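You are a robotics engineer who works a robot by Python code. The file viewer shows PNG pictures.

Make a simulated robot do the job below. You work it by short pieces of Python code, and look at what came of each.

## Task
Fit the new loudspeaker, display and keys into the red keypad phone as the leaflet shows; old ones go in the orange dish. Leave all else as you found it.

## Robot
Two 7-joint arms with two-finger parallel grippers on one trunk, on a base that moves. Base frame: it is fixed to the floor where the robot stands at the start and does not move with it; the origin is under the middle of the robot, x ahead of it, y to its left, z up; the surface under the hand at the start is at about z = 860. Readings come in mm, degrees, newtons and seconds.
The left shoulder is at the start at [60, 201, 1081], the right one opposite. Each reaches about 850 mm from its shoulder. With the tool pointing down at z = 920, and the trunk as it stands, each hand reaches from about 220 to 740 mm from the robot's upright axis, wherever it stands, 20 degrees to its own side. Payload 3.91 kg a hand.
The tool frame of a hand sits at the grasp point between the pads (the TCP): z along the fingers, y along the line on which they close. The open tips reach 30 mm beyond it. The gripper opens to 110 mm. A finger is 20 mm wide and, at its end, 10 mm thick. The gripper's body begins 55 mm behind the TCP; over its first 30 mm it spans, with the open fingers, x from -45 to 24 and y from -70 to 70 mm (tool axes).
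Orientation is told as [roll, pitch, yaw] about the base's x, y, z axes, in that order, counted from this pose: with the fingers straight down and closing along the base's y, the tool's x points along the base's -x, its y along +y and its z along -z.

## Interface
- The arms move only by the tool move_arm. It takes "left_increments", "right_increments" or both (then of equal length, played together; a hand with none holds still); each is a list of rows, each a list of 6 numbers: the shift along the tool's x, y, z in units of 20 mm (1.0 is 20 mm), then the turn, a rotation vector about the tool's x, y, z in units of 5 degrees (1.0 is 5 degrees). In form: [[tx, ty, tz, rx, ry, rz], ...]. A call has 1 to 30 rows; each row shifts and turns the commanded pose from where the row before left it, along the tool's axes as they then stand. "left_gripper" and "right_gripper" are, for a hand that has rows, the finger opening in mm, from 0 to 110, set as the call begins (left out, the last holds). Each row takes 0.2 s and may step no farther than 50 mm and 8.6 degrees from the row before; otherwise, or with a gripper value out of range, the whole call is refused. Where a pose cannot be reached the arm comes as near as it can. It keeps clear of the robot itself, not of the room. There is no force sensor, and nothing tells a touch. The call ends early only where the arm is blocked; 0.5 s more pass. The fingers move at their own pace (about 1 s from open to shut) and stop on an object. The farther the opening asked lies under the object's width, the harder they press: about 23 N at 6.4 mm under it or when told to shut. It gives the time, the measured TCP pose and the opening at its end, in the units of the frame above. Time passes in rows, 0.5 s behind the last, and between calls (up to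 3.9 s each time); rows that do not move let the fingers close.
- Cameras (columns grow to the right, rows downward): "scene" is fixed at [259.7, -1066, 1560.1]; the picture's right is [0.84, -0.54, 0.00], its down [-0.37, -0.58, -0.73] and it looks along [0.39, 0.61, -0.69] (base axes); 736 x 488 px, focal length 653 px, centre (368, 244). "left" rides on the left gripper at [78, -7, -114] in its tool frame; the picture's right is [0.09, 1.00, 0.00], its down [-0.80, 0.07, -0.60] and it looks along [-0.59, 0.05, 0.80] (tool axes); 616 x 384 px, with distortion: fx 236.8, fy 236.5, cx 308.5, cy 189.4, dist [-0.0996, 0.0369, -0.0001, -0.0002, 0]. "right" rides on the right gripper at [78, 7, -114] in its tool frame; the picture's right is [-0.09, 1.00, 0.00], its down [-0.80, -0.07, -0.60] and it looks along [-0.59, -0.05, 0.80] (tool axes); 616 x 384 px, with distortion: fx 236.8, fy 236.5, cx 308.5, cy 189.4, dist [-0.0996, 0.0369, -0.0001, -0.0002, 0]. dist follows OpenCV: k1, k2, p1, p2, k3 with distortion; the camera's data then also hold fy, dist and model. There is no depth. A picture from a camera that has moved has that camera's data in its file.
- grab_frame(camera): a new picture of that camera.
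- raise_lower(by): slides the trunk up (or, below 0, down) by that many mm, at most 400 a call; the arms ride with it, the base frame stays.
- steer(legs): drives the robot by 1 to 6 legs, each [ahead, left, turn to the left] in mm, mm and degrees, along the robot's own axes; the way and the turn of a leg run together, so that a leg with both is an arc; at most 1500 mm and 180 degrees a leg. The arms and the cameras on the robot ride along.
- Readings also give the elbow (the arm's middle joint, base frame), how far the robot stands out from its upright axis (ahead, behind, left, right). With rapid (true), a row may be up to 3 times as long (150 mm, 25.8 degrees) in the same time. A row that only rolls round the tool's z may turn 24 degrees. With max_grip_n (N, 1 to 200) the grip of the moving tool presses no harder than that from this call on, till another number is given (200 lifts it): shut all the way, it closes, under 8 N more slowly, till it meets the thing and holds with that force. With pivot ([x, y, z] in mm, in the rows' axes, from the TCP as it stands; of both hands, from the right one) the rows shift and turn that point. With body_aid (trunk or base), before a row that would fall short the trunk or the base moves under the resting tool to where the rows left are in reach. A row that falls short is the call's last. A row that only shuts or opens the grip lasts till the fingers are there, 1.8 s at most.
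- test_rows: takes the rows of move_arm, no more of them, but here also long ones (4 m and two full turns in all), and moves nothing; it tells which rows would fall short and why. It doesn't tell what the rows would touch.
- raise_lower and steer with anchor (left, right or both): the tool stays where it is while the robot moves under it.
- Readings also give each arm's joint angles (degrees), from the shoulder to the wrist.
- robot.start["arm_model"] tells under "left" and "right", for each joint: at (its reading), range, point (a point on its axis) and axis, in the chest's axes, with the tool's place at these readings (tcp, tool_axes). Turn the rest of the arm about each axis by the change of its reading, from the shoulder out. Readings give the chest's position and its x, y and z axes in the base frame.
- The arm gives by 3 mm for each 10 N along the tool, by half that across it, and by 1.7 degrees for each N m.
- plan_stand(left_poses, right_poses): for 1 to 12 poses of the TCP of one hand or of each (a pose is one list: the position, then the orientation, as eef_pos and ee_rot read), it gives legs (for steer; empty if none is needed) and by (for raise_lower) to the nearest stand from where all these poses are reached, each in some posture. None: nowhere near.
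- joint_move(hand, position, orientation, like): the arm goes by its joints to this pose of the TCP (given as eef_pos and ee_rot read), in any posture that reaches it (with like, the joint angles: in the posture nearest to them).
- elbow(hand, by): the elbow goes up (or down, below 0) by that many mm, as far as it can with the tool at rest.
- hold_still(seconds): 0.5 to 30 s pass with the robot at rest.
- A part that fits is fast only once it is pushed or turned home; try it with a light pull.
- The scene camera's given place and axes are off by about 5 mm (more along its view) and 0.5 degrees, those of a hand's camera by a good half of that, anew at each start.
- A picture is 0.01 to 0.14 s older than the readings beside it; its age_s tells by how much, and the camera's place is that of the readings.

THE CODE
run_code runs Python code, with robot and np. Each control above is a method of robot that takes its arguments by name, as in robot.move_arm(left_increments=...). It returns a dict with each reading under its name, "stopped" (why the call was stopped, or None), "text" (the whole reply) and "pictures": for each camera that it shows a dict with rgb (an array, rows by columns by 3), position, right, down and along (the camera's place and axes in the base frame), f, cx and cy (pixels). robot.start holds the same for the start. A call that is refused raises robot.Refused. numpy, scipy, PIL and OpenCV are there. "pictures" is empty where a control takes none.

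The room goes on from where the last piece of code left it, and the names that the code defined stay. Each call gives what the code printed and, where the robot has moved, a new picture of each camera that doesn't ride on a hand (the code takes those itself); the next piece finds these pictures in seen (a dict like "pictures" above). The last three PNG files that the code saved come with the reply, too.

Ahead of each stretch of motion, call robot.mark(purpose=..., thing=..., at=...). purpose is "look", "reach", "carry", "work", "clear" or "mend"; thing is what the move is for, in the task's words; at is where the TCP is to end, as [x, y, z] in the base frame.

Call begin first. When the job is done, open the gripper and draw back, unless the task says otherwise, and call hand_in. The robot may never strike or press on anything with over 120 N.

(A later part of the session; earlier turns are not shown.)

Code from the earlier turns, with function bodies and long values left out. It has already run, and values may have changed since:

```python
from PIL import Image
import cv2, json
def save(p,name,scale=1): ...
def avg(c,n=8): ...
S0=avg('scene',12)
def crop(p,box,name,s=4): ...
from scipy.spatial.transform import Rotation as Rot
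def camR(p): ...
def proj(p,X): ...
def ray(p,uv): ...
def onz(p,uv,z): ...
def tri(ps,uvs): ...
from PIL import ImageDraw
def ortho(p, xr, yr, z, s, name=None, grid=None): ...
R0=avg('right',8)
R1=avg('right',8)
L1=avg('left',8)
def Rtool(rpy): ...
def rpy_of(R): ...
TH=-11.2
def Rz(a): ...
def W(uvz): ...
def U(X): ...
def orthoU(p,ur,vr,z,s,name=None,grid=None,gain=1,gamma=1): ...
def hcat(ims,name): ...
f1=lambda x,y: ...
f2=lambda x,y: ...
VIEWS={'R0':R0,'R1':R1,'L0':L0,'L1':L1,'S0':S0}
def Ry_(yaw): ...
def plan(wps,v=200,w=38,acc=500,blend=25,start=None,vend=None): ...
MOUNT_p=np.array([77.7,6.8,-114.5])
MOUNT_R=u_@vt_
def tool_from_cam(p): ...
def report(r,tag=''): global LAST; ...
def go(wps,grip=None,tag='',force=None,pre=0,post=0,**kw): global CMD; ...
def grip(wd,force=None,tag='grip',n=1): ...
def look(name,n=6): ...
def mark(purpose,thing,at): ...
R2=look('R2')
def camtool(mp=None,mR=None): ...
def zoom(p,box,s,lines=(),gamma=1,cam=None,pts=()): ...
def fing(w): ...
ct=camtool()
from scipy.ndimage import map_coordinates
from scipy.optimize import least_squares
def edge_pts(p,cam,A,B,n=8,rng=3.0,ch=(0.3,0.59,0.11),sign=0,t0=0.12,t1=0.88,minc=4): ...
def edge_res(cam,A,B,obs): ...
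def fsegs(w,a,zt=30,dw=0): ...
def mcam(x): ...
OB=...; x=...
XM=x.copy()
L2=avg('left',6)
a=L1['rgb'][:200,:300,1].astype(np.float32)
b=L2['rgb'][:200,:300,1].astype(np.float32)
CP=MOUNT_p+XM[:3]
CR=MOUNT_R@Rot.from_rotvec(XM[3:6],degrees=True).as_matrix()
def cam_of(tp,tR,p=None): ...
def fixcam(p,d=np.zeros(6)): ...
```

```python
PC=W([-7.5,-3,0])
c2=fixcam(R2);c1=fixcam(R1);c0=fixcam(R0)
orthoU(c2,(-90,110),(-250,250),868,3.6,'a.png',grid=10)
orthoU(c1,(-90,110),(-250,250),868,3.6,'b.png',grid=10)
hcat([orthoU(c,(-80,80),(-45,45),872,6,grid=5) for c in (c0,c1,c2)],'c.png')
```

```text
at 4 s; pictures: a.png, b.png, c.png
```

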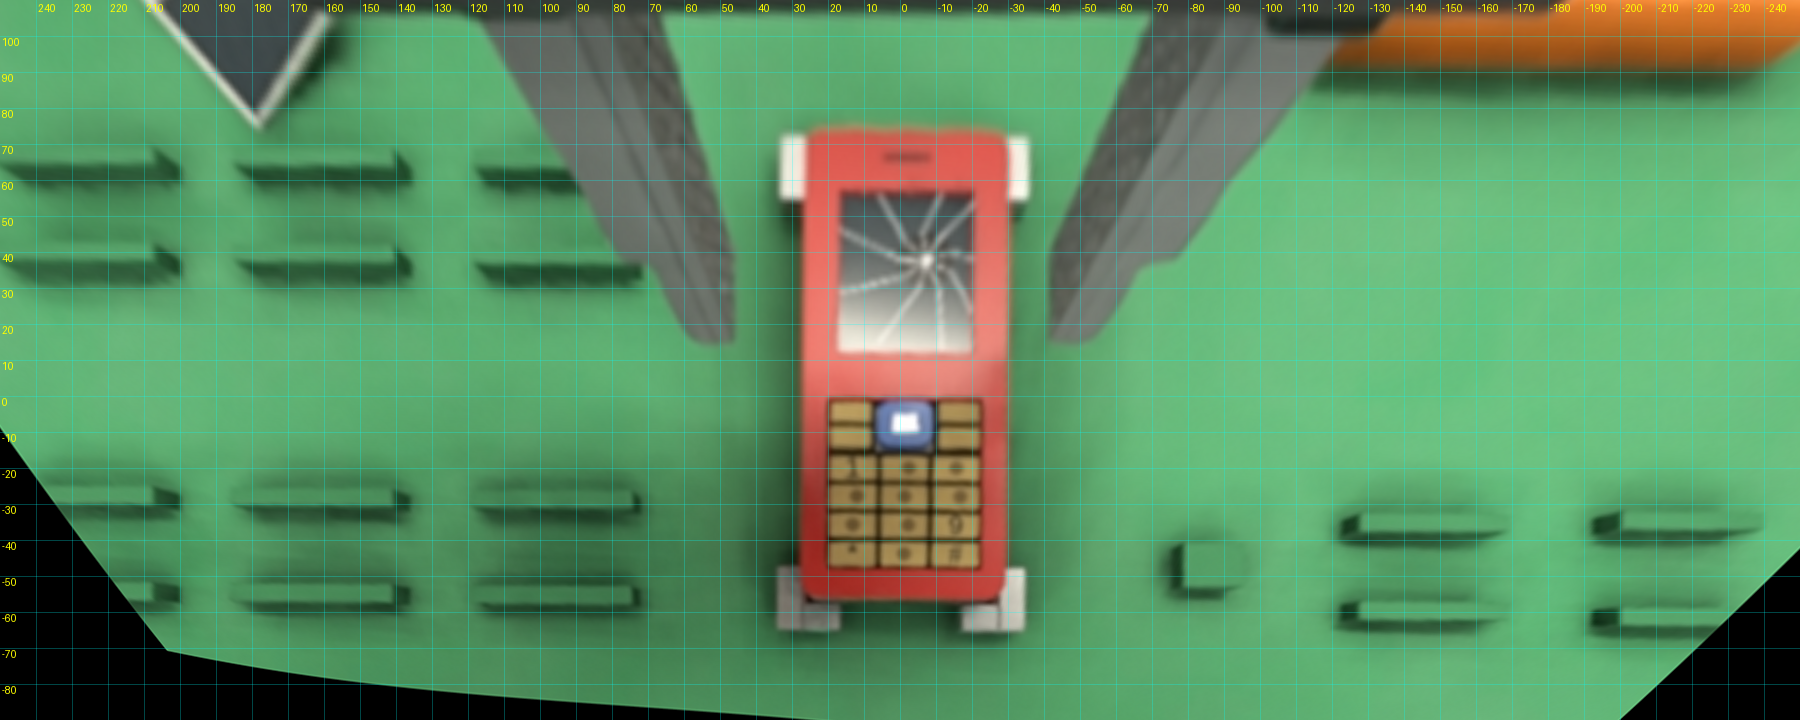

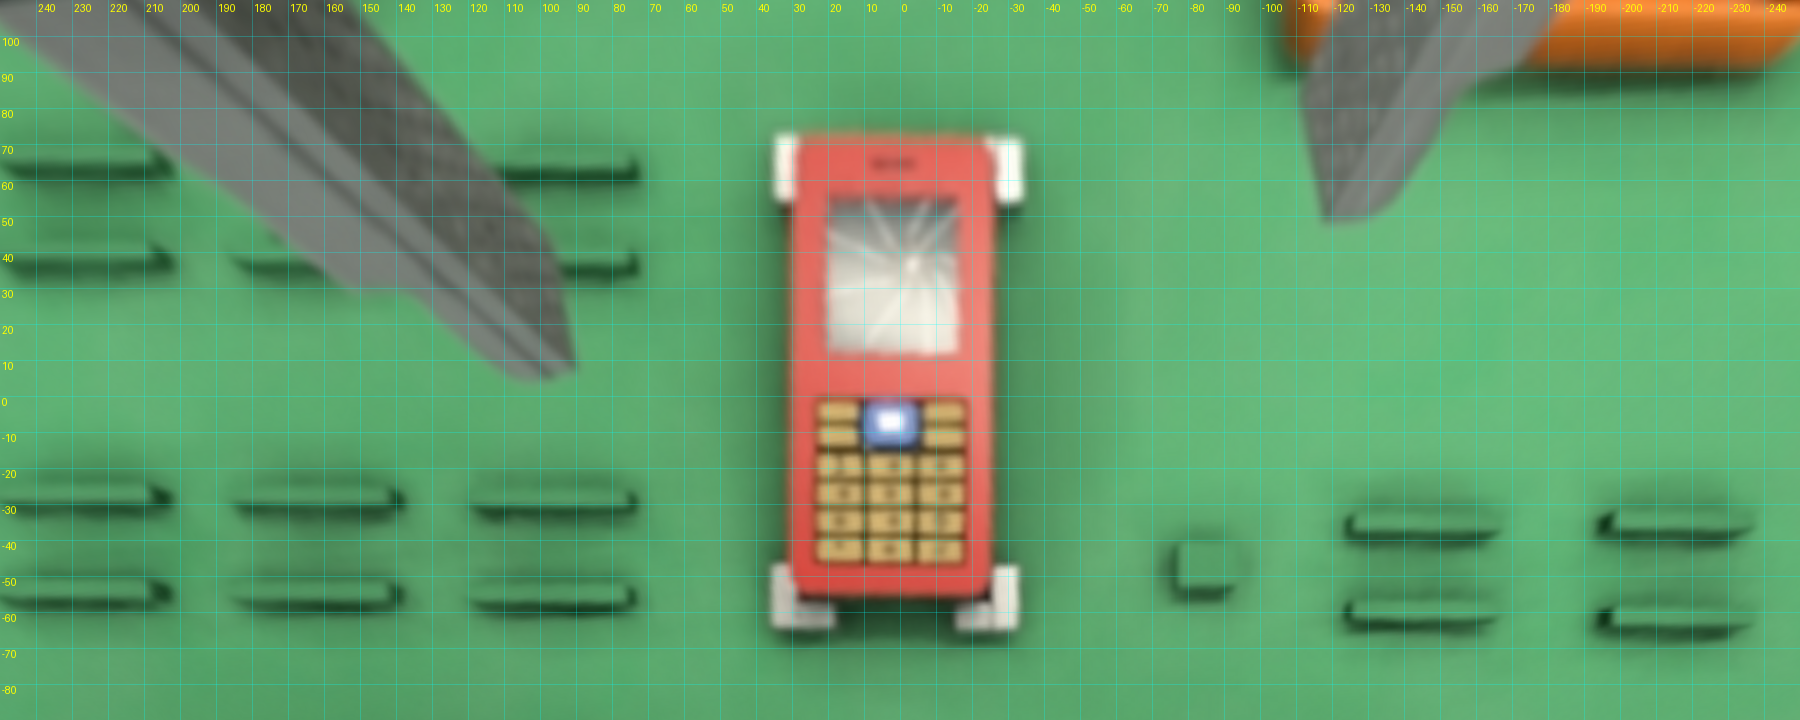

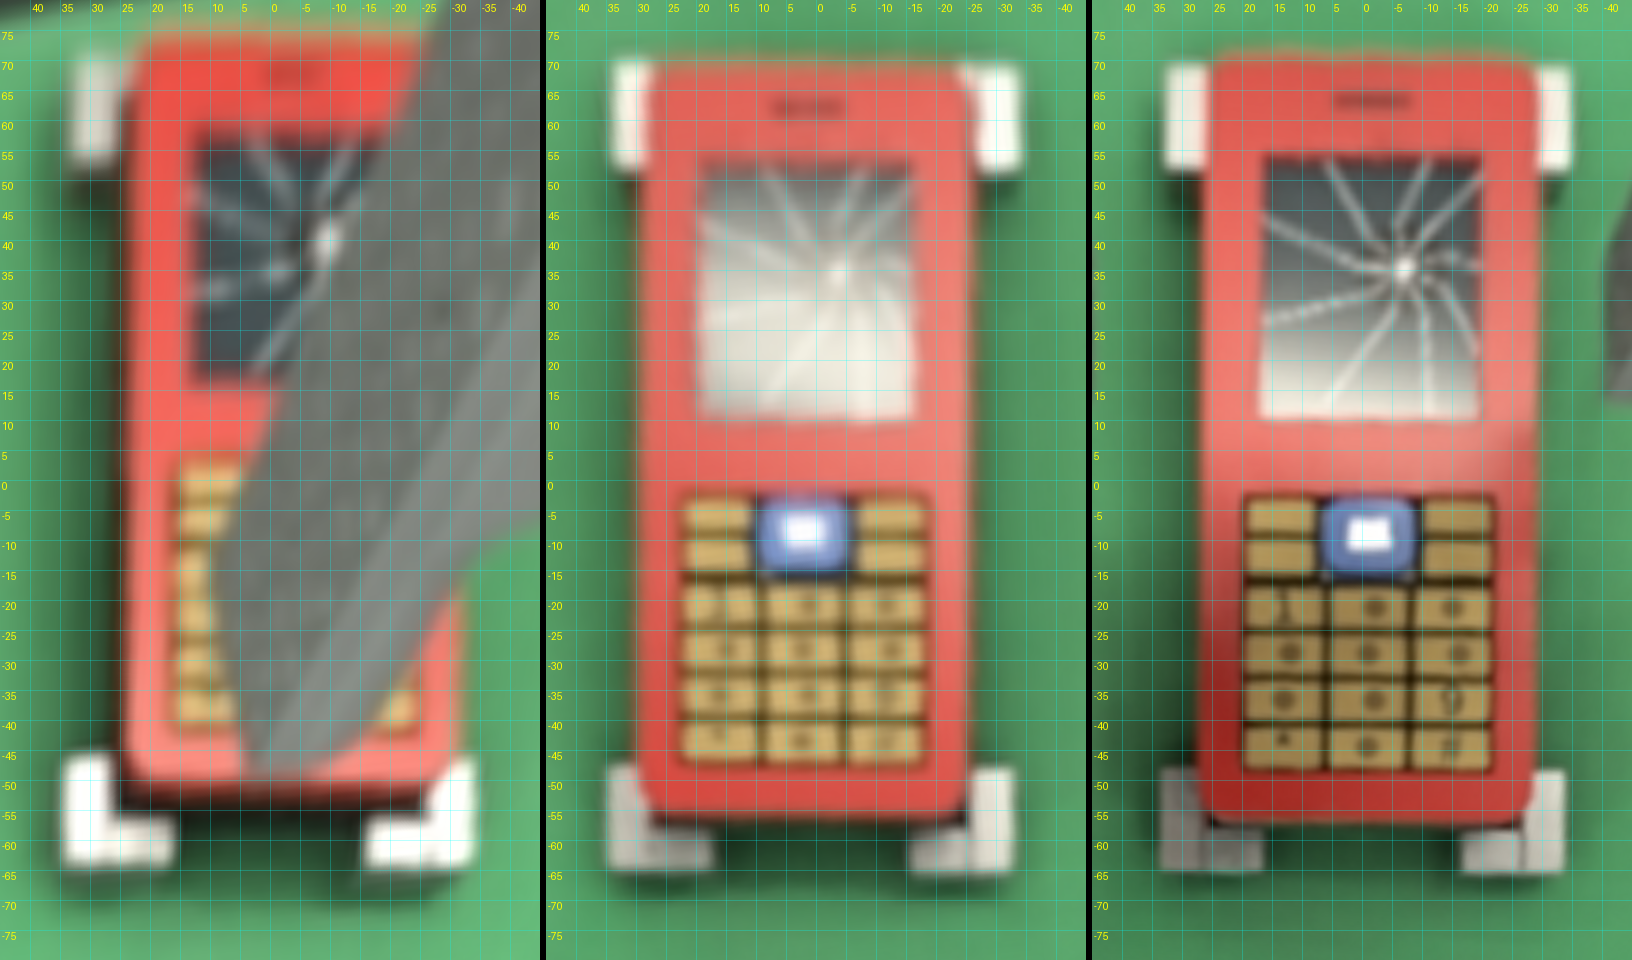

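```python
LUM=(.3,.59,.11)
PAR=dict(fx=0,fy=0,fa=-0.5, zc=872,zr=869,hv=33.5,hu=67,ue=50,ve=17,
 l1a=-58.5,l1b=-32,l2a=34,l2b=60.5,l3a=126,l3b=152,ra=-63,rb=-38,lv0=74,lv1=140,lv2=206,rv0=-126,rv1=-198,bu=-54,bv=-78,
 zt=887,cw=25.6,cl=59,cu=0,cv=0,wv=16.6,w0=3.5,w1=43)
PAR['fx']=2.0
def FW(P,X):   # model frame -> base
    return W(np.asarray(X,float)@Rz(P['fa']).T+[P['fx'],P['fy'],0])
def static_segs(P):
    S={}; z=P['zc']
    for sv in (-1,1):
        for su in (-1,1):
            S['c_side%d%d'%(sv,su)]=([su*(P['ue']+1),sv*P['hv'],z],[su*(P['hu']-1),sv*P['hv'],z],(0.5,0,0.5),4)
            S['c_arm%d%d'%(sv,su)]=([su*P['ue'],sv*(P['hv']-5),z],[su*P['ue'],sv*(P['hv']-1),z],(0.5,0,0.5),2)
        S['c_end%d'%sv]=([-P['hu'],sv*(P['ve']+1),z],[-P['hu'],sv*(P['hv']-1),z],(0.5,0,0.5),4)
        S['c_top%d'%sv]=([P['hu'],sv*(P['hv']-5),z],[P['hu'],sv*(P['hv']-1),z],(0.5,0,0.5),2)
        S['c_in%d'%sv]=([-P['hu']+1,sv*P['ve'],z],[-P['hu']+5,sv*P['ve'],z],(0.5,0,0.5),2)
    z=P['zr']
    for k in ('l1a','l1b','l2a','l2b','l3a','l3b'):
        for j in range(3):
            v=P['lv%d'%j]
            S[k+'n%d'%j]=([P[k],v+3,z],[P[k],v+38,z],LUM,5)
            S[k+'e%d'%j]=([P[k]+1,v,z],[P[k]+4,v,z],LUM,1)
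    for k in ('ra','rb'):
        for j in range(2):
            v=P['rv%d'%j]
            S[k+'n%d'%j]=([P[k],v-3,z],[P[k],v-34,z],LUM,5)
            S[k+'e%d'%j]=([P[k]+1,v,z],[P[k]+4,v,z],LUM,1)
    S['bn']=([P['bu'],P['bv']-1,z],[P['bu'],P['bv']-11,z],LUM,2)
    S['be']=([P['bu']+1,P['bv'],z],[P['bu']+11,P['bv'],z],LUM,3)
    return S
def cover_segs(P):
    S={};z=P['zt'];u=P['cu'];v=P['cv'];RG=(1,-1,0)
    for sv in (-1,1):
        S['cov_s%d'%sv]=([u-40,v+sv*P['cw'],z],[u+35,v+sv*P['cw'],z],RG,8)
        S['cov_w%d'%sv]=([u+P['w0']+3,v+sv*P['wv'],z],[u+P['w1']-3,v+sv*P['wv'],z],RG,6)
    S['cov_t']=([u+P['cl'],v-18,z],[u+P['cl'],v+18,z],RG,6)
    S['cov_b']=([u-P['cl'],v-15,z],[u-P['cl'],v+15,z],RG,6)
    S['cov_w0']=([u+P['w0'],v-14,z],[u+P['w0'],v+14,z],RG,6)
    S['cov_w1']=([u+P['w1'],v-14,z],[u+P['w1'],v+14,z],RG,6)
    return S
def hand_mask(w,extra=None):
    m=np.zeros((384,616),np.uint8); c=mcam(XM)
    for sg in (-1,1):
        y=sg*(w/2+.7)
        for bx in ([(x,y+sg*dy,z) for x in(-10,10) for dy in (0,10) for z in (30,-10)],[(x,y+sg*dy,z) for x in(-10,10) for dy in (0,17) for z in (5,-40)]):
            cv2.fillConvexPoly(m,cv2.convexHull(proj(c,np.array(bx,float)).astype(np.int32)),1)
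    cv2.fillPoly(m,[np.array([(155,229),(465,208),(492,228),(497,265),(575,345),(575,384),(75,384),(75,360),(130,275),(138,245)])],1)
    if extra is not None: cv2.fillConvexPoly(m,cv2.convexHull(proj(c,np.array(extra,float)).astype(np.int32)),1)
    return cv2.dilate(m,np.ones((9,9),np.uint8))
def observe(p,cam,S,P,rng=2.5,skip=()):
    m=hand_mask(p['w'],p.get('held')); O={}
    for k,(A,B,ch,n) in S.items():
        if any(k.startswith(s) for s in skip): continue
        A,B=FW(P,A),FW(P,B)
        cc=(np.array([A,B])-cam['position'])@camR(cam).T
        if cc[:,2].min()<20 or np.abs(cc[:,:2]/cc[:,2:]).max()>1.45: continue
        o=edge_pts(p,cam,A,B,n=n,rng=rng,ch=ch,t0=.15 if n>1 else .5,t1=.85,minc=6)
        o=[x for x in o if not m[int(np.clip(x[1][1],0,383)),int(np.clip(x[1][0],0,615))]]
        if o: O[k]=o
    return O
def pack(O):
    ks=[k for k,o in O.items() for _ in o]; return ks,np.array([x[0] for o in O.values() for x in o]),np.array([x[1] for o in O.values() for x in o])
def res_pack(cam,S,P,pk):
    ks,t,uv=pk
    A=FW(P,[S[k][0] for k in ks]);B=FW(P,[S[k][1] for k in ks])
    X=A+(B-A)*t[:,None];q=proj(cam,X);d=proj(cam,X+(B-A)*1e-3)-q;d/=np.linalg.norm(d,axis=1,keepdims=True)
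    return (uv[:,0]-q[:,0])*(-d[:,1])+(uv[:,1]-q[:,1])*d[:,0]
R0['w']=R1['w']=109.8
DV={}
def bundle(names,segf,free,iters=3,rng=(3,2.5,1.5),sp=0.5,sr=0.12):
    global PAR
    for it in range(iters):
        pks={}
        for n in names:
            p=VIEWS[n]; DV.setdefault(n,np.zeros(6))
            pks[n]=pack(observe(p,fixcam(p,DV[n]),segf(n,PAR),PAR,rng=rng[min(it,len(rng)-1)],skip=p.get('skip',())))
        x0=np.r_[[PAR[k] for k in free],np.concatenate([DV[n] for n in names])]; nf=len(free)
        def un(x):
            P=dict(PAR);P.update(zip(free,x[:nf]));return P,x[nf:].reshape(-1,6)
        def res(x):
            P,D=un(x)
            return np.concatenate([res_pack(fixcam(VIEWS[n],d),segf(n,P),P,pks[n])/0.3 for n,d in zip(names,D)]+[(D/[sp,sp,sp,sr,sr,sr]).ravel(),(x[:nf]-x0[:nf])/5])
        s=least_squares(res,x0,loss='soft_l1',max_nfev=15); PAR,D=un(s.x)
        for n,d in zip(names,D): DV[n]=d
    sd=np.sqrt(np.diag(np.linalg.inv(s.jac.T@s.jac)))
    print({k:(round(float(PAR[k]),2),round(float(e),2)) for k,e in zip(free,sd)})
    for n in names:
        e=res_pack(fixcam(VIEWS[n],DV[n]),segf(n,PAR),PAR,pks[n]); print(n,DV[n].round(2),len(e),'rms',np.sqrt(np.mean(e**2)).round(2),'med',np.median(np.abs(e)).round(2))
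    return pks
R0['skip']=('c_side-11','c_arm-11','c_top-1','cov_s1','cov_b')
sf=lambda n,P:{**static_segs(P),**cover_segs(P)}
import time;t=time.time()
pks=bundle(['R0','R1','R2'],sf,list(PAR))
print(time.time()-t)
c=fixcam(R2,DV['R2']);zoom(R2,(0,0,616,260),3,[FW(PAR,s[:2]) for s in sf(0,PAR).values()],cam=c).save('a.png')
```

```text
{'fx': (0.93, 0.62), 'fy': (-0.22, 0.39), 'fa': (-0.51, 0.08), 'zc': (873.85, 1.01), 'zr': (872.86, 1.01), 'hv': (33.44, 0.15), 'hu': (66.59, 0.29), 'ue': (49.35, 0.23), 've': (16.38, 0.12), 'l1a': (-60.02, 0.29), 'l1b': (-33.95, 0.22), 'l2a': (31.98, 0.27), 'l2b': (57.9, 0.36), 'l3a': (123.94, 0.71), 'l3b': (150.02, 0.88), 'ra': (-62.88, 0.34), 'rb': (-37.98, 0.29), 'lv0': (72.92, 0.33), 'lv1': (137.68, 0.6), 'lv2': (202.57, 0.89), 'rv0': (-124.32, 0.56), 'rv1': (-195.18, 0.87), 'bu': (-54.05, 0.29), 'bv': (-76.62, 0.36), 'zt': (884.24, 1.08), 'cw': (26.47, 0.14), 'cl': (59.71, 0.31), 'cu': (0.43, 0.27), 'cv': (0.0, 0.07), 'wv': (16.92, 0.14), 'w0': (3.11, 0.12), 'w1': (43.31, 0.26)}
R0 [-0.44 -0.2   0.23  0.01  0.06 -0.01] 94 rms 0.32 med 0.11
R1 [ 0.29 -0.12 -0.97 -0.07  0.05  0.01] 167 rms 0.2 med 0.1
R2 [ 0.08  0.38  0.26 -0.09  0.11 -0.07] 179 rms 0.28 med 0.1
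5.618946075439453
at 4 s; pictures: a.png
```

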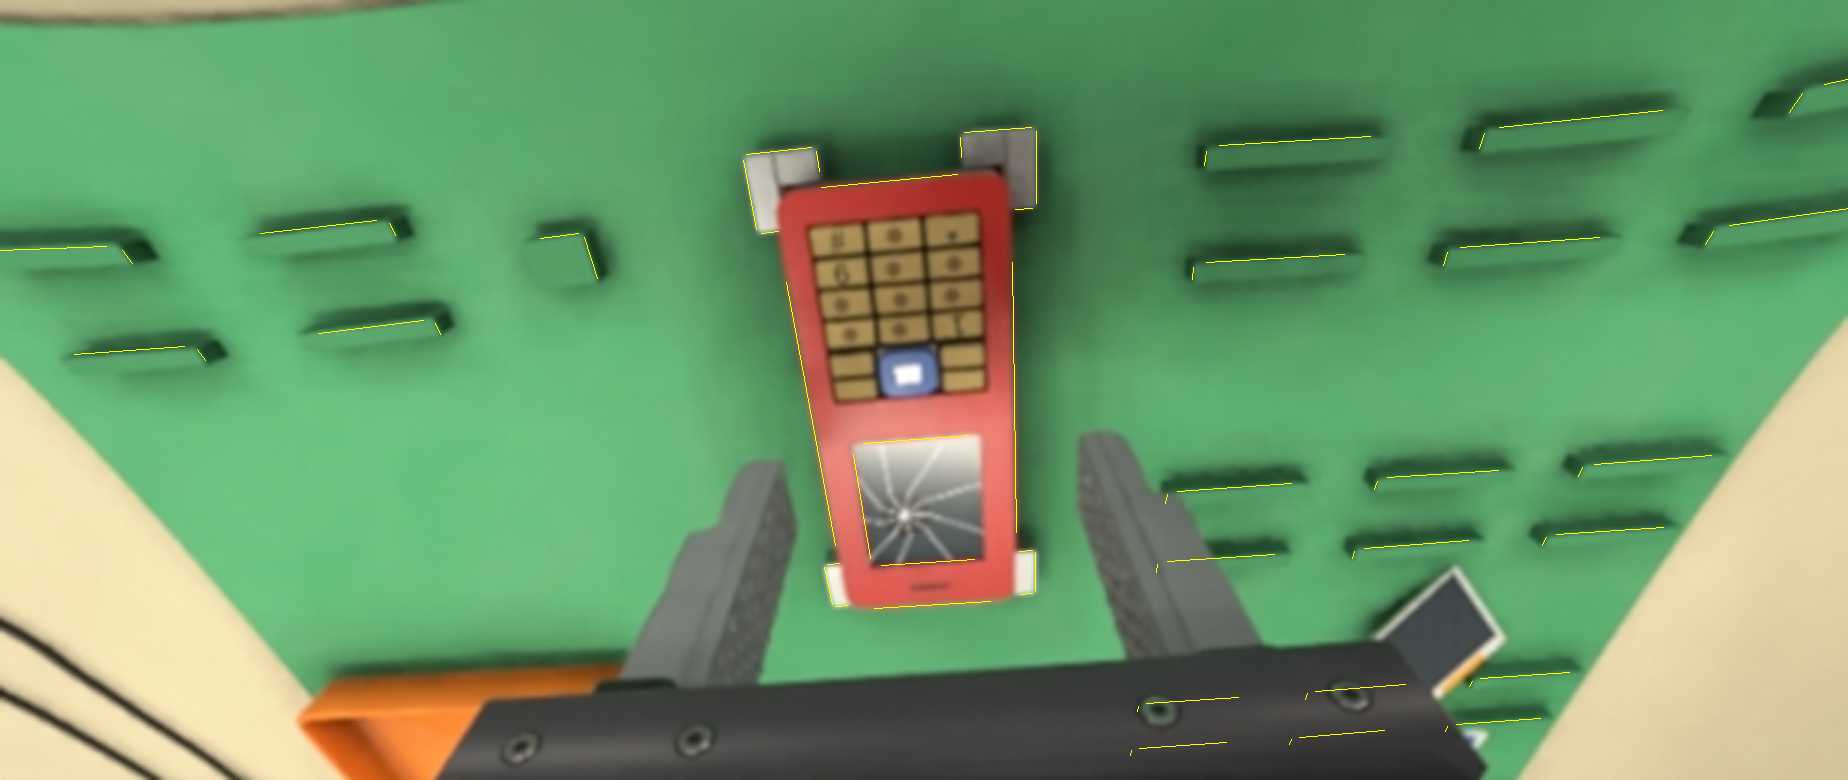

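```python
# fold the fitted frame into the phone frame
PC=W([PAR['fx'],PAR['fy'],0]); TH=TH+PAR['fa']; PAR.update(fx=0,fy=0,fa=0); print(PC,TH)
def adj(p,d):
    c={k:v for k,v in p.items()}; Rc=camR(p)@Rot.from_rotvec(d[3:6],degrees=True).as_matrix().T
    c.update(position=p['position']+d[:3],right=Rc[0],down=Rc[1],along=Rc[2]); return c
def pnp_pts(p,X,uv,sp=5,sr=.5):
    s=least_squares(lambda d:np.r_[(proj(adj(p,d),X)-uv).ravel()/.5,d[:3]/sp,d[3:]/sr],np.zeros(6)); print('pnp',s.x.round(2),(proj(adj(p,s.x),X)-uv).round(1).tolist()); return s.x
P=PAR;zc=P['zc'];zr=P['zr']
g=lambda x,y:(195+x/12,255+y/12); h=lambda x,y:(150+x/5,140+y/5)
Xs=W([[-P['hu'],-P['hv'],zc],[-P['hu'],P['hv'],zc],[P['hu'],-P['hv'],zc],[P['w0'],P['wv'],884.3],[P['w1'],P['wv'],884.3],[P['w0'],-P['wv'],884.3],[P['w1'],-P['wv'],884.3],
 [P['l1a']+2.5,P['lv0'],zr],[P['l1b']+2.5,P['lv0'],zr],[P['l3a']+2.5,P['lv0'],zr],[P['l3b']+2.5,P['lv0'],zr],[P['l1a']+2.5,P['lv2'],zr],[P['l3b']+2.5,P['lv2'],zr],[P['l2a']+2.5,P['lv2'],zr]])
uvs=np.array([g(210,822),g(95,400),g(1348,502),g(703,283),g(1035,192),g(772,482),g(1110,385),g(115,165),g(328,112),h(873,491),h(953,472),h(197,371),h(826,226),h(480,305)])
dS=pnp_pts(S0,Xs,uvs); SC=adj(S0,dS)
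zoom(SC,(150,140,430,488),4,[W(s[:2]) for s in sf(0,PAR).values()]).save('a.png')
# left camera
Ls=dict(L2); 
def pnp_edges(p,S,d,sp,sr,rngs=(4,3,2,1.5),mask=None):
    for rg in rngs:
        c=adj(p,d);O={}
        for k,(A,B,ch,n) in S.items():
            A,B=W(A),W(B);cc=(np.array([A,B])-c['position'])@camR(c).T
            if cc[:,2].min()<20 or np.abs(cc[:,:2]/cc[:,2:]).max()>1.45: continue
            o=edge_pts(p,c,A,B,n=n,rng=rg,ch=ch,t0=.15 if n>1 else .5,t1=.85,minc=6)
            if mask: o=[x for x in o if mask(x[1])]
            if o:O[k]=o
        pk=pack(O)
        s=least_squares(lambda d:np.r_[res_pack(adj(p,d),S,PAR,pk)/.3,d[:3]/sp,d[3:]/sr],d,loss='cauchy');d=s.x
    e=res_pack(adj(p,d),S,PAR,pk);print(d.round(2),len(e),np.median(np.abs(e)).round(2));return d
SL={k:v for k,v in sf(0,PAR).items() if k[0]=='l' and 'n' in k or k in('cov_w1','cov_w0','cov_w1','cov_t','c_side11','c_top1')}
for k in ('l1a','l1b','l2a','l2b','l3a','l3b'):
    for j in range(3): SL[k+'f%d'%j]=([P[k]+1,P['lv%d'%j]+42,zr],[P[k]+4,P['lv%d'%j]+42,zr],LUM,1)
zoom(L2,(0,0,260,200),6,[W(s[:2]) for s in SL.values()]).save('b.png')
```

```text
[ 464.93200339 -463.88807997    0.        ] -11.71063924204299
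pnp [ 2.83 -2.59 -4.09 -0.27 -0.09  0.14] [[0.1, -0.7], [0.4, 0.2], [0.2, -0.2], [-0.1, 0.1], [-0.2, 0.4], [0.1, 0.2], [0.1, 0.7], [-0.0, -0.1], [-0.1, -0.2], [-0.1, 0.0], [-0.0, -0.3], [-0.2, -0.1], [-0.1, -0.1], [-0.0, 0.1]]
at 4 s; pictures: a.png, b.png
```

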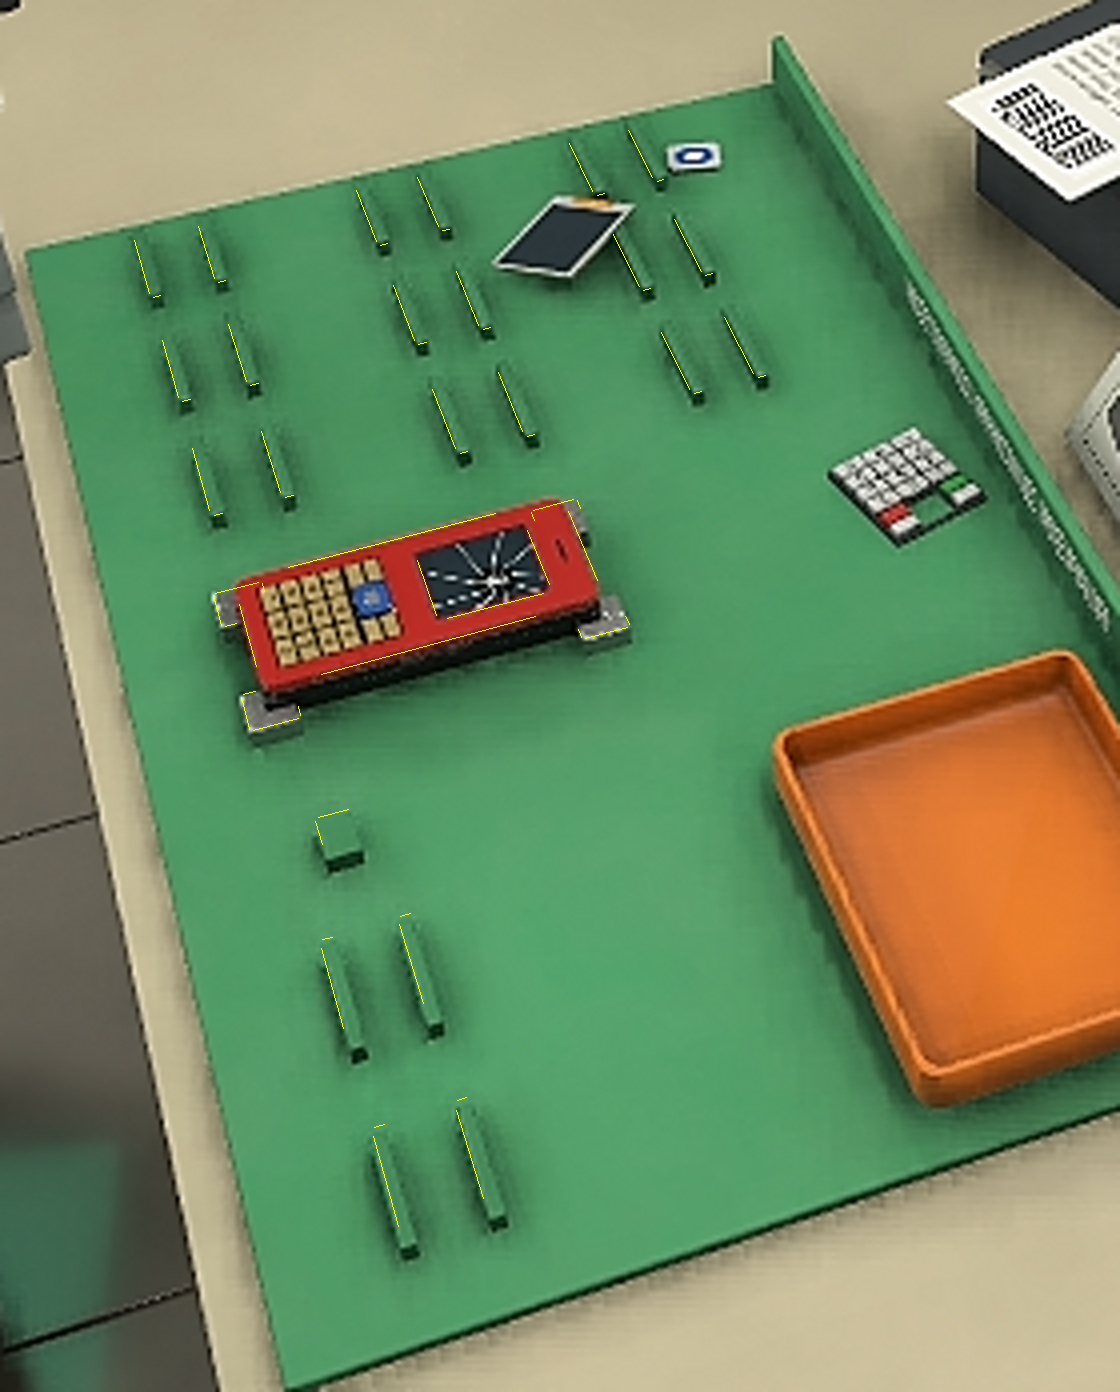

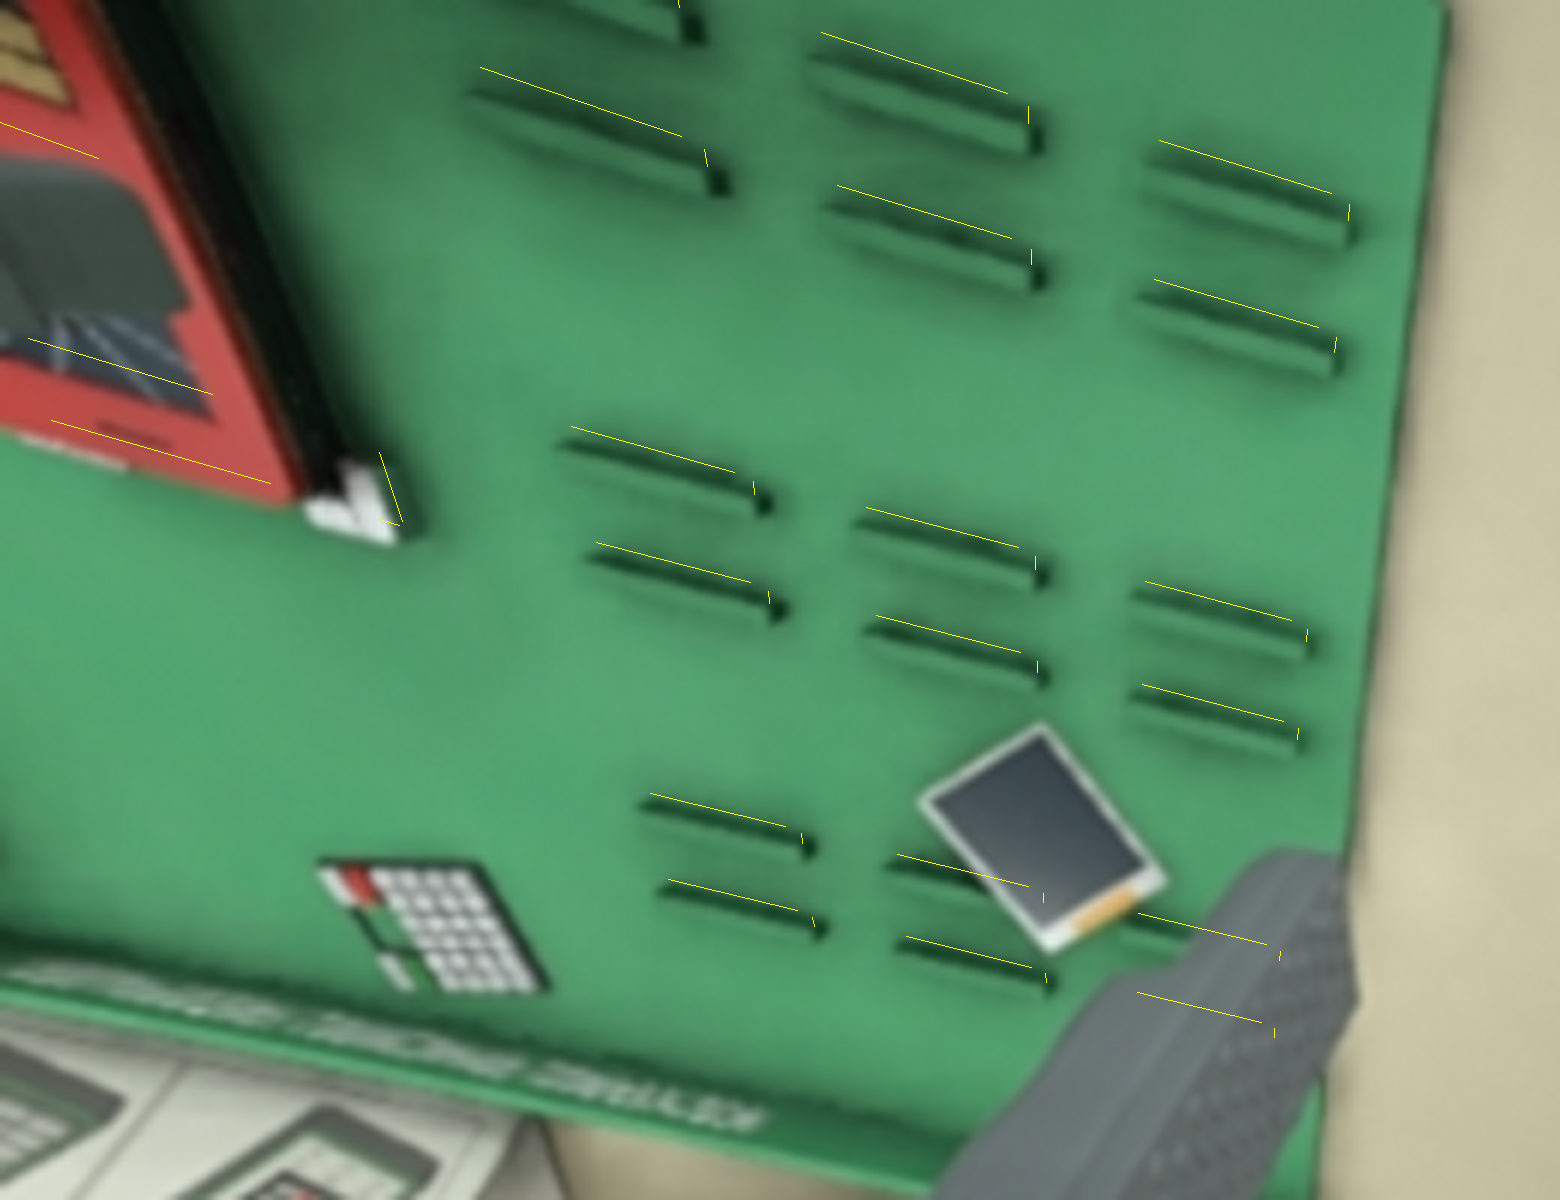

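```python
Xl=W([[P['hu'],P['hv'],zc],[P['w1'],P['wv'],884.5],[P['w0'],P['wv'],884.5],[P['l1b'],P['lv0']+42,zr],[P['l1b'],P['lv2']+42,zr],[P['l2b'],P['lv0']+42,zr],[P['l2b'],P['lv2']+42,zr],[P['l3b'],P['lv0']+42,zr],[P['l3b'],P['lv1']+42,zr]])
uvl=np.array([(398,545),(215,422),(106,190),(703,168),(1336,347),(768,605),(1297,738),(814,925),(1045,980)])/6
dL=pnp_pts(L1,Xl,uvl,3,.3)
dL=pnp_edges(L1,{k:v for k,v in SL.items() if not k.startswith(('l3an1','l3af1','l3an2','l3af2','l3bn2','l3bf2'))},dL,3,.3,rngs=(2,1.5,1.5))
LC=adj(L1,dL)
def side(p,v,ur,zr_,s,gamma=1,grid=2):
    us=ur[0]+(np.arange(int((ur[1]-ur[0])*s))+.5)/s; zs=zr_[1]-(np.arange(int((zr_[1]-zr_[0])*s))+.5)/s
    Z,Uu=np.meshgrid(zs,us,indexing='ij')
    uv=(proj(p,W(np.stack([Uu,np.full_like(Z,v),Z],-1)))-.5).astype(np.float32)
    a=cv2.remap(p['rgb'].astype(np.float32),uv[...,0],uv[...,1],cv2.INTER_CUBIC)
    im=Image.fromarray((255*(np.clip(a,0,255)/255)**gamma).astype(np.uint8));d=ImageDraw.Draw(im,'RGBA')
    for z in np.arange(np.ceil(zr_[0]/grid)*grid,zr_[1],grid):
        r=(zr_[1]-z)*s;d.line([(0,r),(40,r)],fill=(0,255,255,160));d.line([(im.width-40,r),(im.width,r)],fill=(0,255,255,160));d.text((42,r-5),str(int(z)),fill=(255,255,0))
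    for u in np.arange(np.ceil(ur[0]/10)*10,ur[1],10): d.text(((u-ur[0])*s,2),'|%d'%u,fill=(255,255,0))
    return im
def vcat(ims,name):
    h=sum(i.height for i in ims)+6*(len(ims)-1);w=max(i.width for i in ims)
    o=Image.new('RGB',(w,h));y=0
    for i in ims: o.paste(i,(0,y));y+=i.height+6
    o.save(name)
c0=fixcam(R0,DV['R0'])
vcat([side(LC,26.2,(-70,70),(860,892),12,.55),side(SC,-26.2,(-70,70),(860,892),12,.55),side(c0,26.2,(-70,70),(860,892),12,.55)],'a.png')
```

```text
pnp [-3.79 -2.72  0.56  0.59 -0.27 -0.19] [[0.1, 0.2], [0.9, -0.3], [0.5, -0.6], [-0.8, -0.8], [-0.3, 0.2], [-0.6, -0.1], [0.2, 0.1], [-0.5, 0.8], [0.1, 0.7]]
[-3.84 -0.18  0.48  0.16  0.01 -0.11] 102 0.08
at 4 s; pictures: a.png
```

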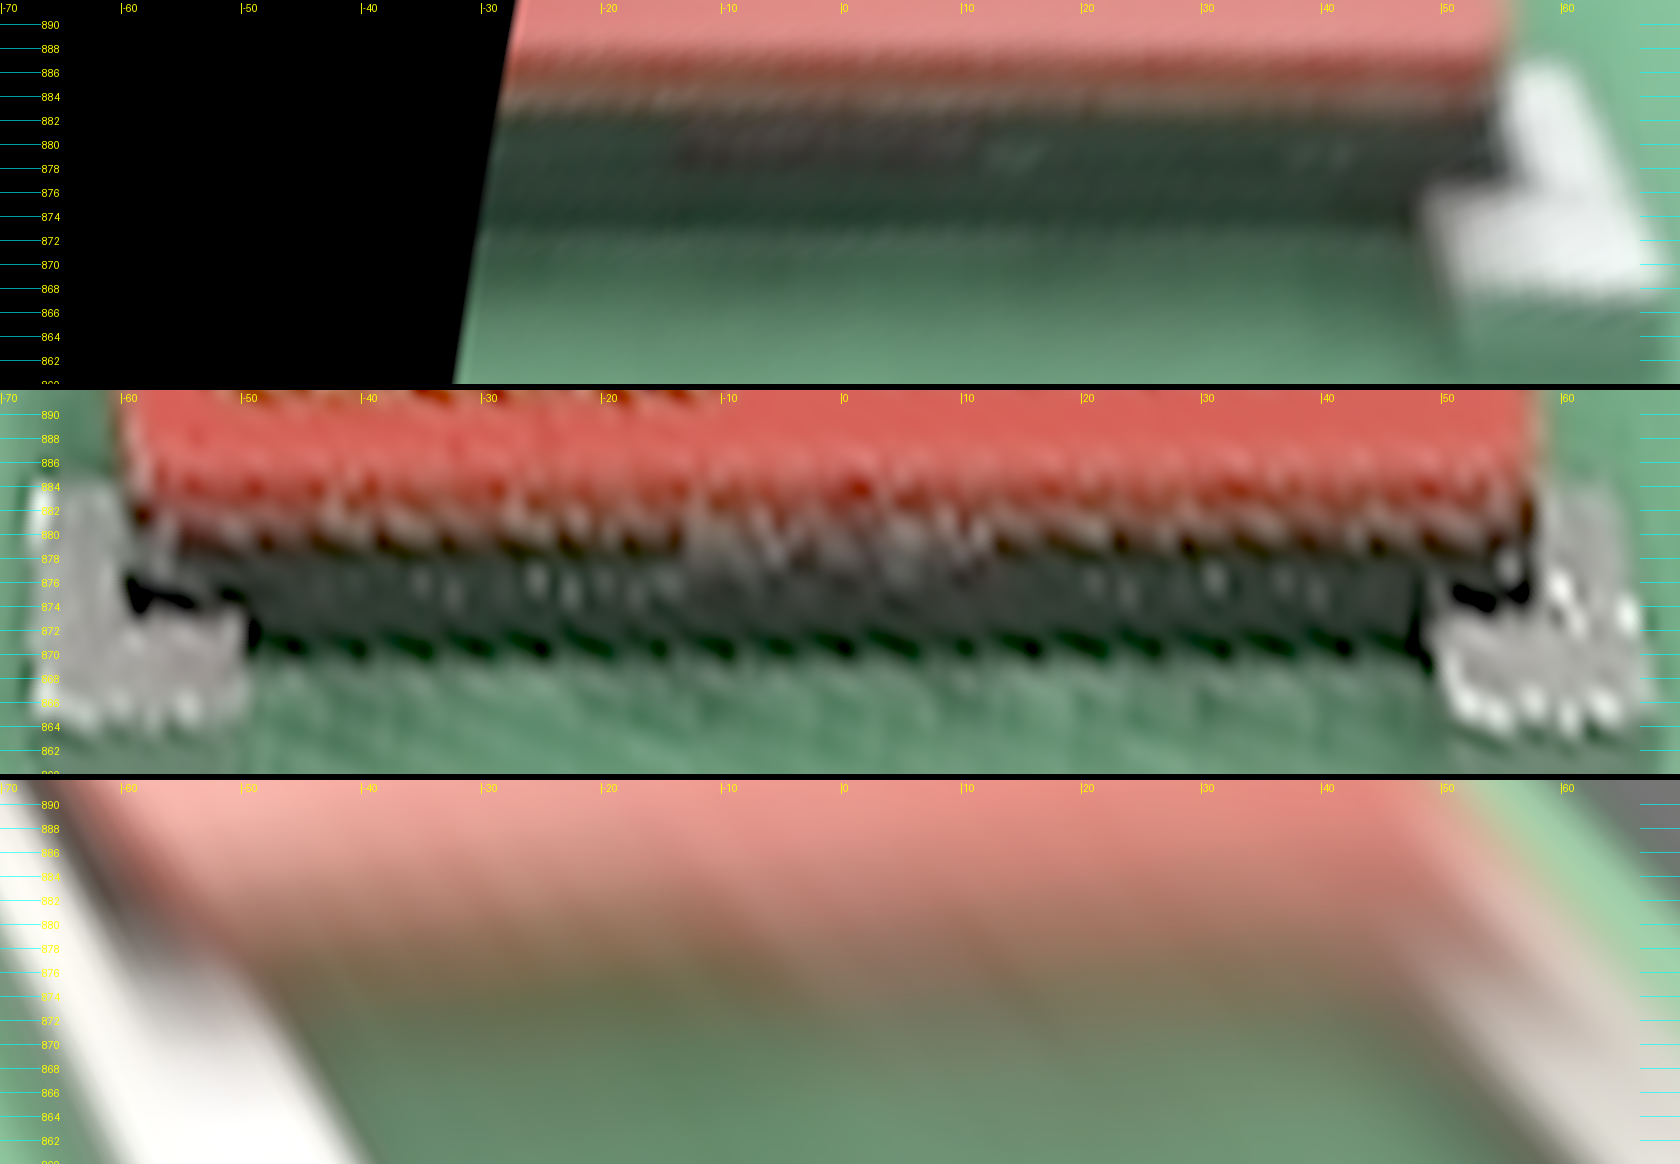

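```python
def toolpose(n):
    tp,tR=tool_from_cam(VIEWS[n]); d=DV[n]
    return tp+Rz(TH)@d[:3],Rot.from_rotvec(Rz(TH)@d[3:6],degrees=True).as_matrix()@tR
ERR={'p':np.zeros(3),'r':np.zeros(3)}
def rpyU(R):
    e=rpy_of(Rz(-TH)@R); return e
def locate(n,segf=None,skip=(),update=True,take=True):
    p=look(n) if take else VIEWS[n]
    if skip: p['skip']=skip
    S=(segf or static_segs)(PAR); d=DV.get(n,np.zeros(6)) if not take else np.zeros(6)
    for rg in (3,2,1.5):
        pk=pack(observe(p,fixcam(p,d),S,PAR,rng=rg,skip=p.get('skip',())))
        s=least_squares(lambda d:np.r_[res_pack(fixcam(p,d),S,PAR,pk)/.3,d[:3]/.7,d[3:]/.15],d,loss='soft_l1');d=s.x
    DV[n]=d; e=res_pack(fixcam(p,d),S,PAR,pk); tp,tR=toolpose(n)
    tip=tp+tR@[0,0,30]; tipc=p['cmd']+p['cR']@[0,0,30]
    er=Rot.from_matrix(Rz(-TH)@tR@p['cR'].T@Rz(TH)).as_rotvec(degrees=True)
    print(n,'TIP',U(tip).round(2),'rpy',rpyU(tR).round(2),'| tip-cmd',(U(tip)-U(tipc)).round(2),'rot err',er.round(2),'| d',d.round(2),'n',len(e),'med',np.median(np.abs(e)).round(2))
    if update: ERR['p']=U(tip)-U(tipc); ERR['r']=er
    return fixcam(p,d)
def T(u,v,ztip,yaw=0,tilt=None):
    # commanded TCP pose that puts the middle of the fingertips at (u,v,ztip) in the phone frame
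    R=Rtool([0,0,TH+yaw])
    if tilt is not None: R=Rot.from_rotvec(Rz(TH)@np.array(tilt),degrees=True).as_matrix()@R
    R=Rot.from_rotvec(-Rz(TH)@ERR['r'],degrees=True).as_matrix()@R
    return (W(np.array([u,v,ztip],float)-ERR['p'])-R@[0,0,30],R)
np.set_printoptions(suppress=True,linewidth=200)
c2=locate('R2',take=False)
r=go([T(0,0,881.2)],tag='at cover',v=100,acc=300)
c3=locate('R3',skip=('c_top','c_side-11','c_side11','c_arm11','c_arm-11'))
L3=avg('left',6); L3c=dict(LC); L3c['rgb']=L3['rgb']
zoom(c3,(170,0,450,235),5,[W(s[:2]) for s in sf(0,PAR).values()]).save('a.png')
S3=dict(SC);S3['rgb']=avg('scene',6)['rgb']
hcat([zoom(L3c,(0,0,90,100),8,gamma=.6),zoom(S3,(205,240,315,340),8,gamma=.6)],'b.png')
```

```text
R2 TIP [  2.07   4.55 911.4 ] rpy [-0.07  0.24  0.5 ] | tip-cmd [-1.47  1.8   1.4 ] rot err [-0.08  0.23 -0.01] | d [ 0.13  0.35  0.24 -0.08  0.13 -0.06] n 133 med 0.1
at cover t 4.9 cmdU [  1.35  -1.84 909.8 ] meas-cmd [-0.83  1.12  1.6 ] cam-cmd [-1.    1.63  0.72] rot [-0.1, -0.2, -11.6] camrot [ -0.15  -0.15 -11.69] w 66.0 chestz 1080.4 stopped None
R3 TIP [ -0.5   -0.52 880.79] rpy [-0.22 -0.1  -0.02] | tip-cmd [-1.97  1.28  0.99] rot err [-0.3   0.14 -0.04] | d [-0.9  -0.19  0.28 -0.07  0.05 -0.04] n 109 med 0.13
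at 5 s; pictures: scene, a.png, b.png
```

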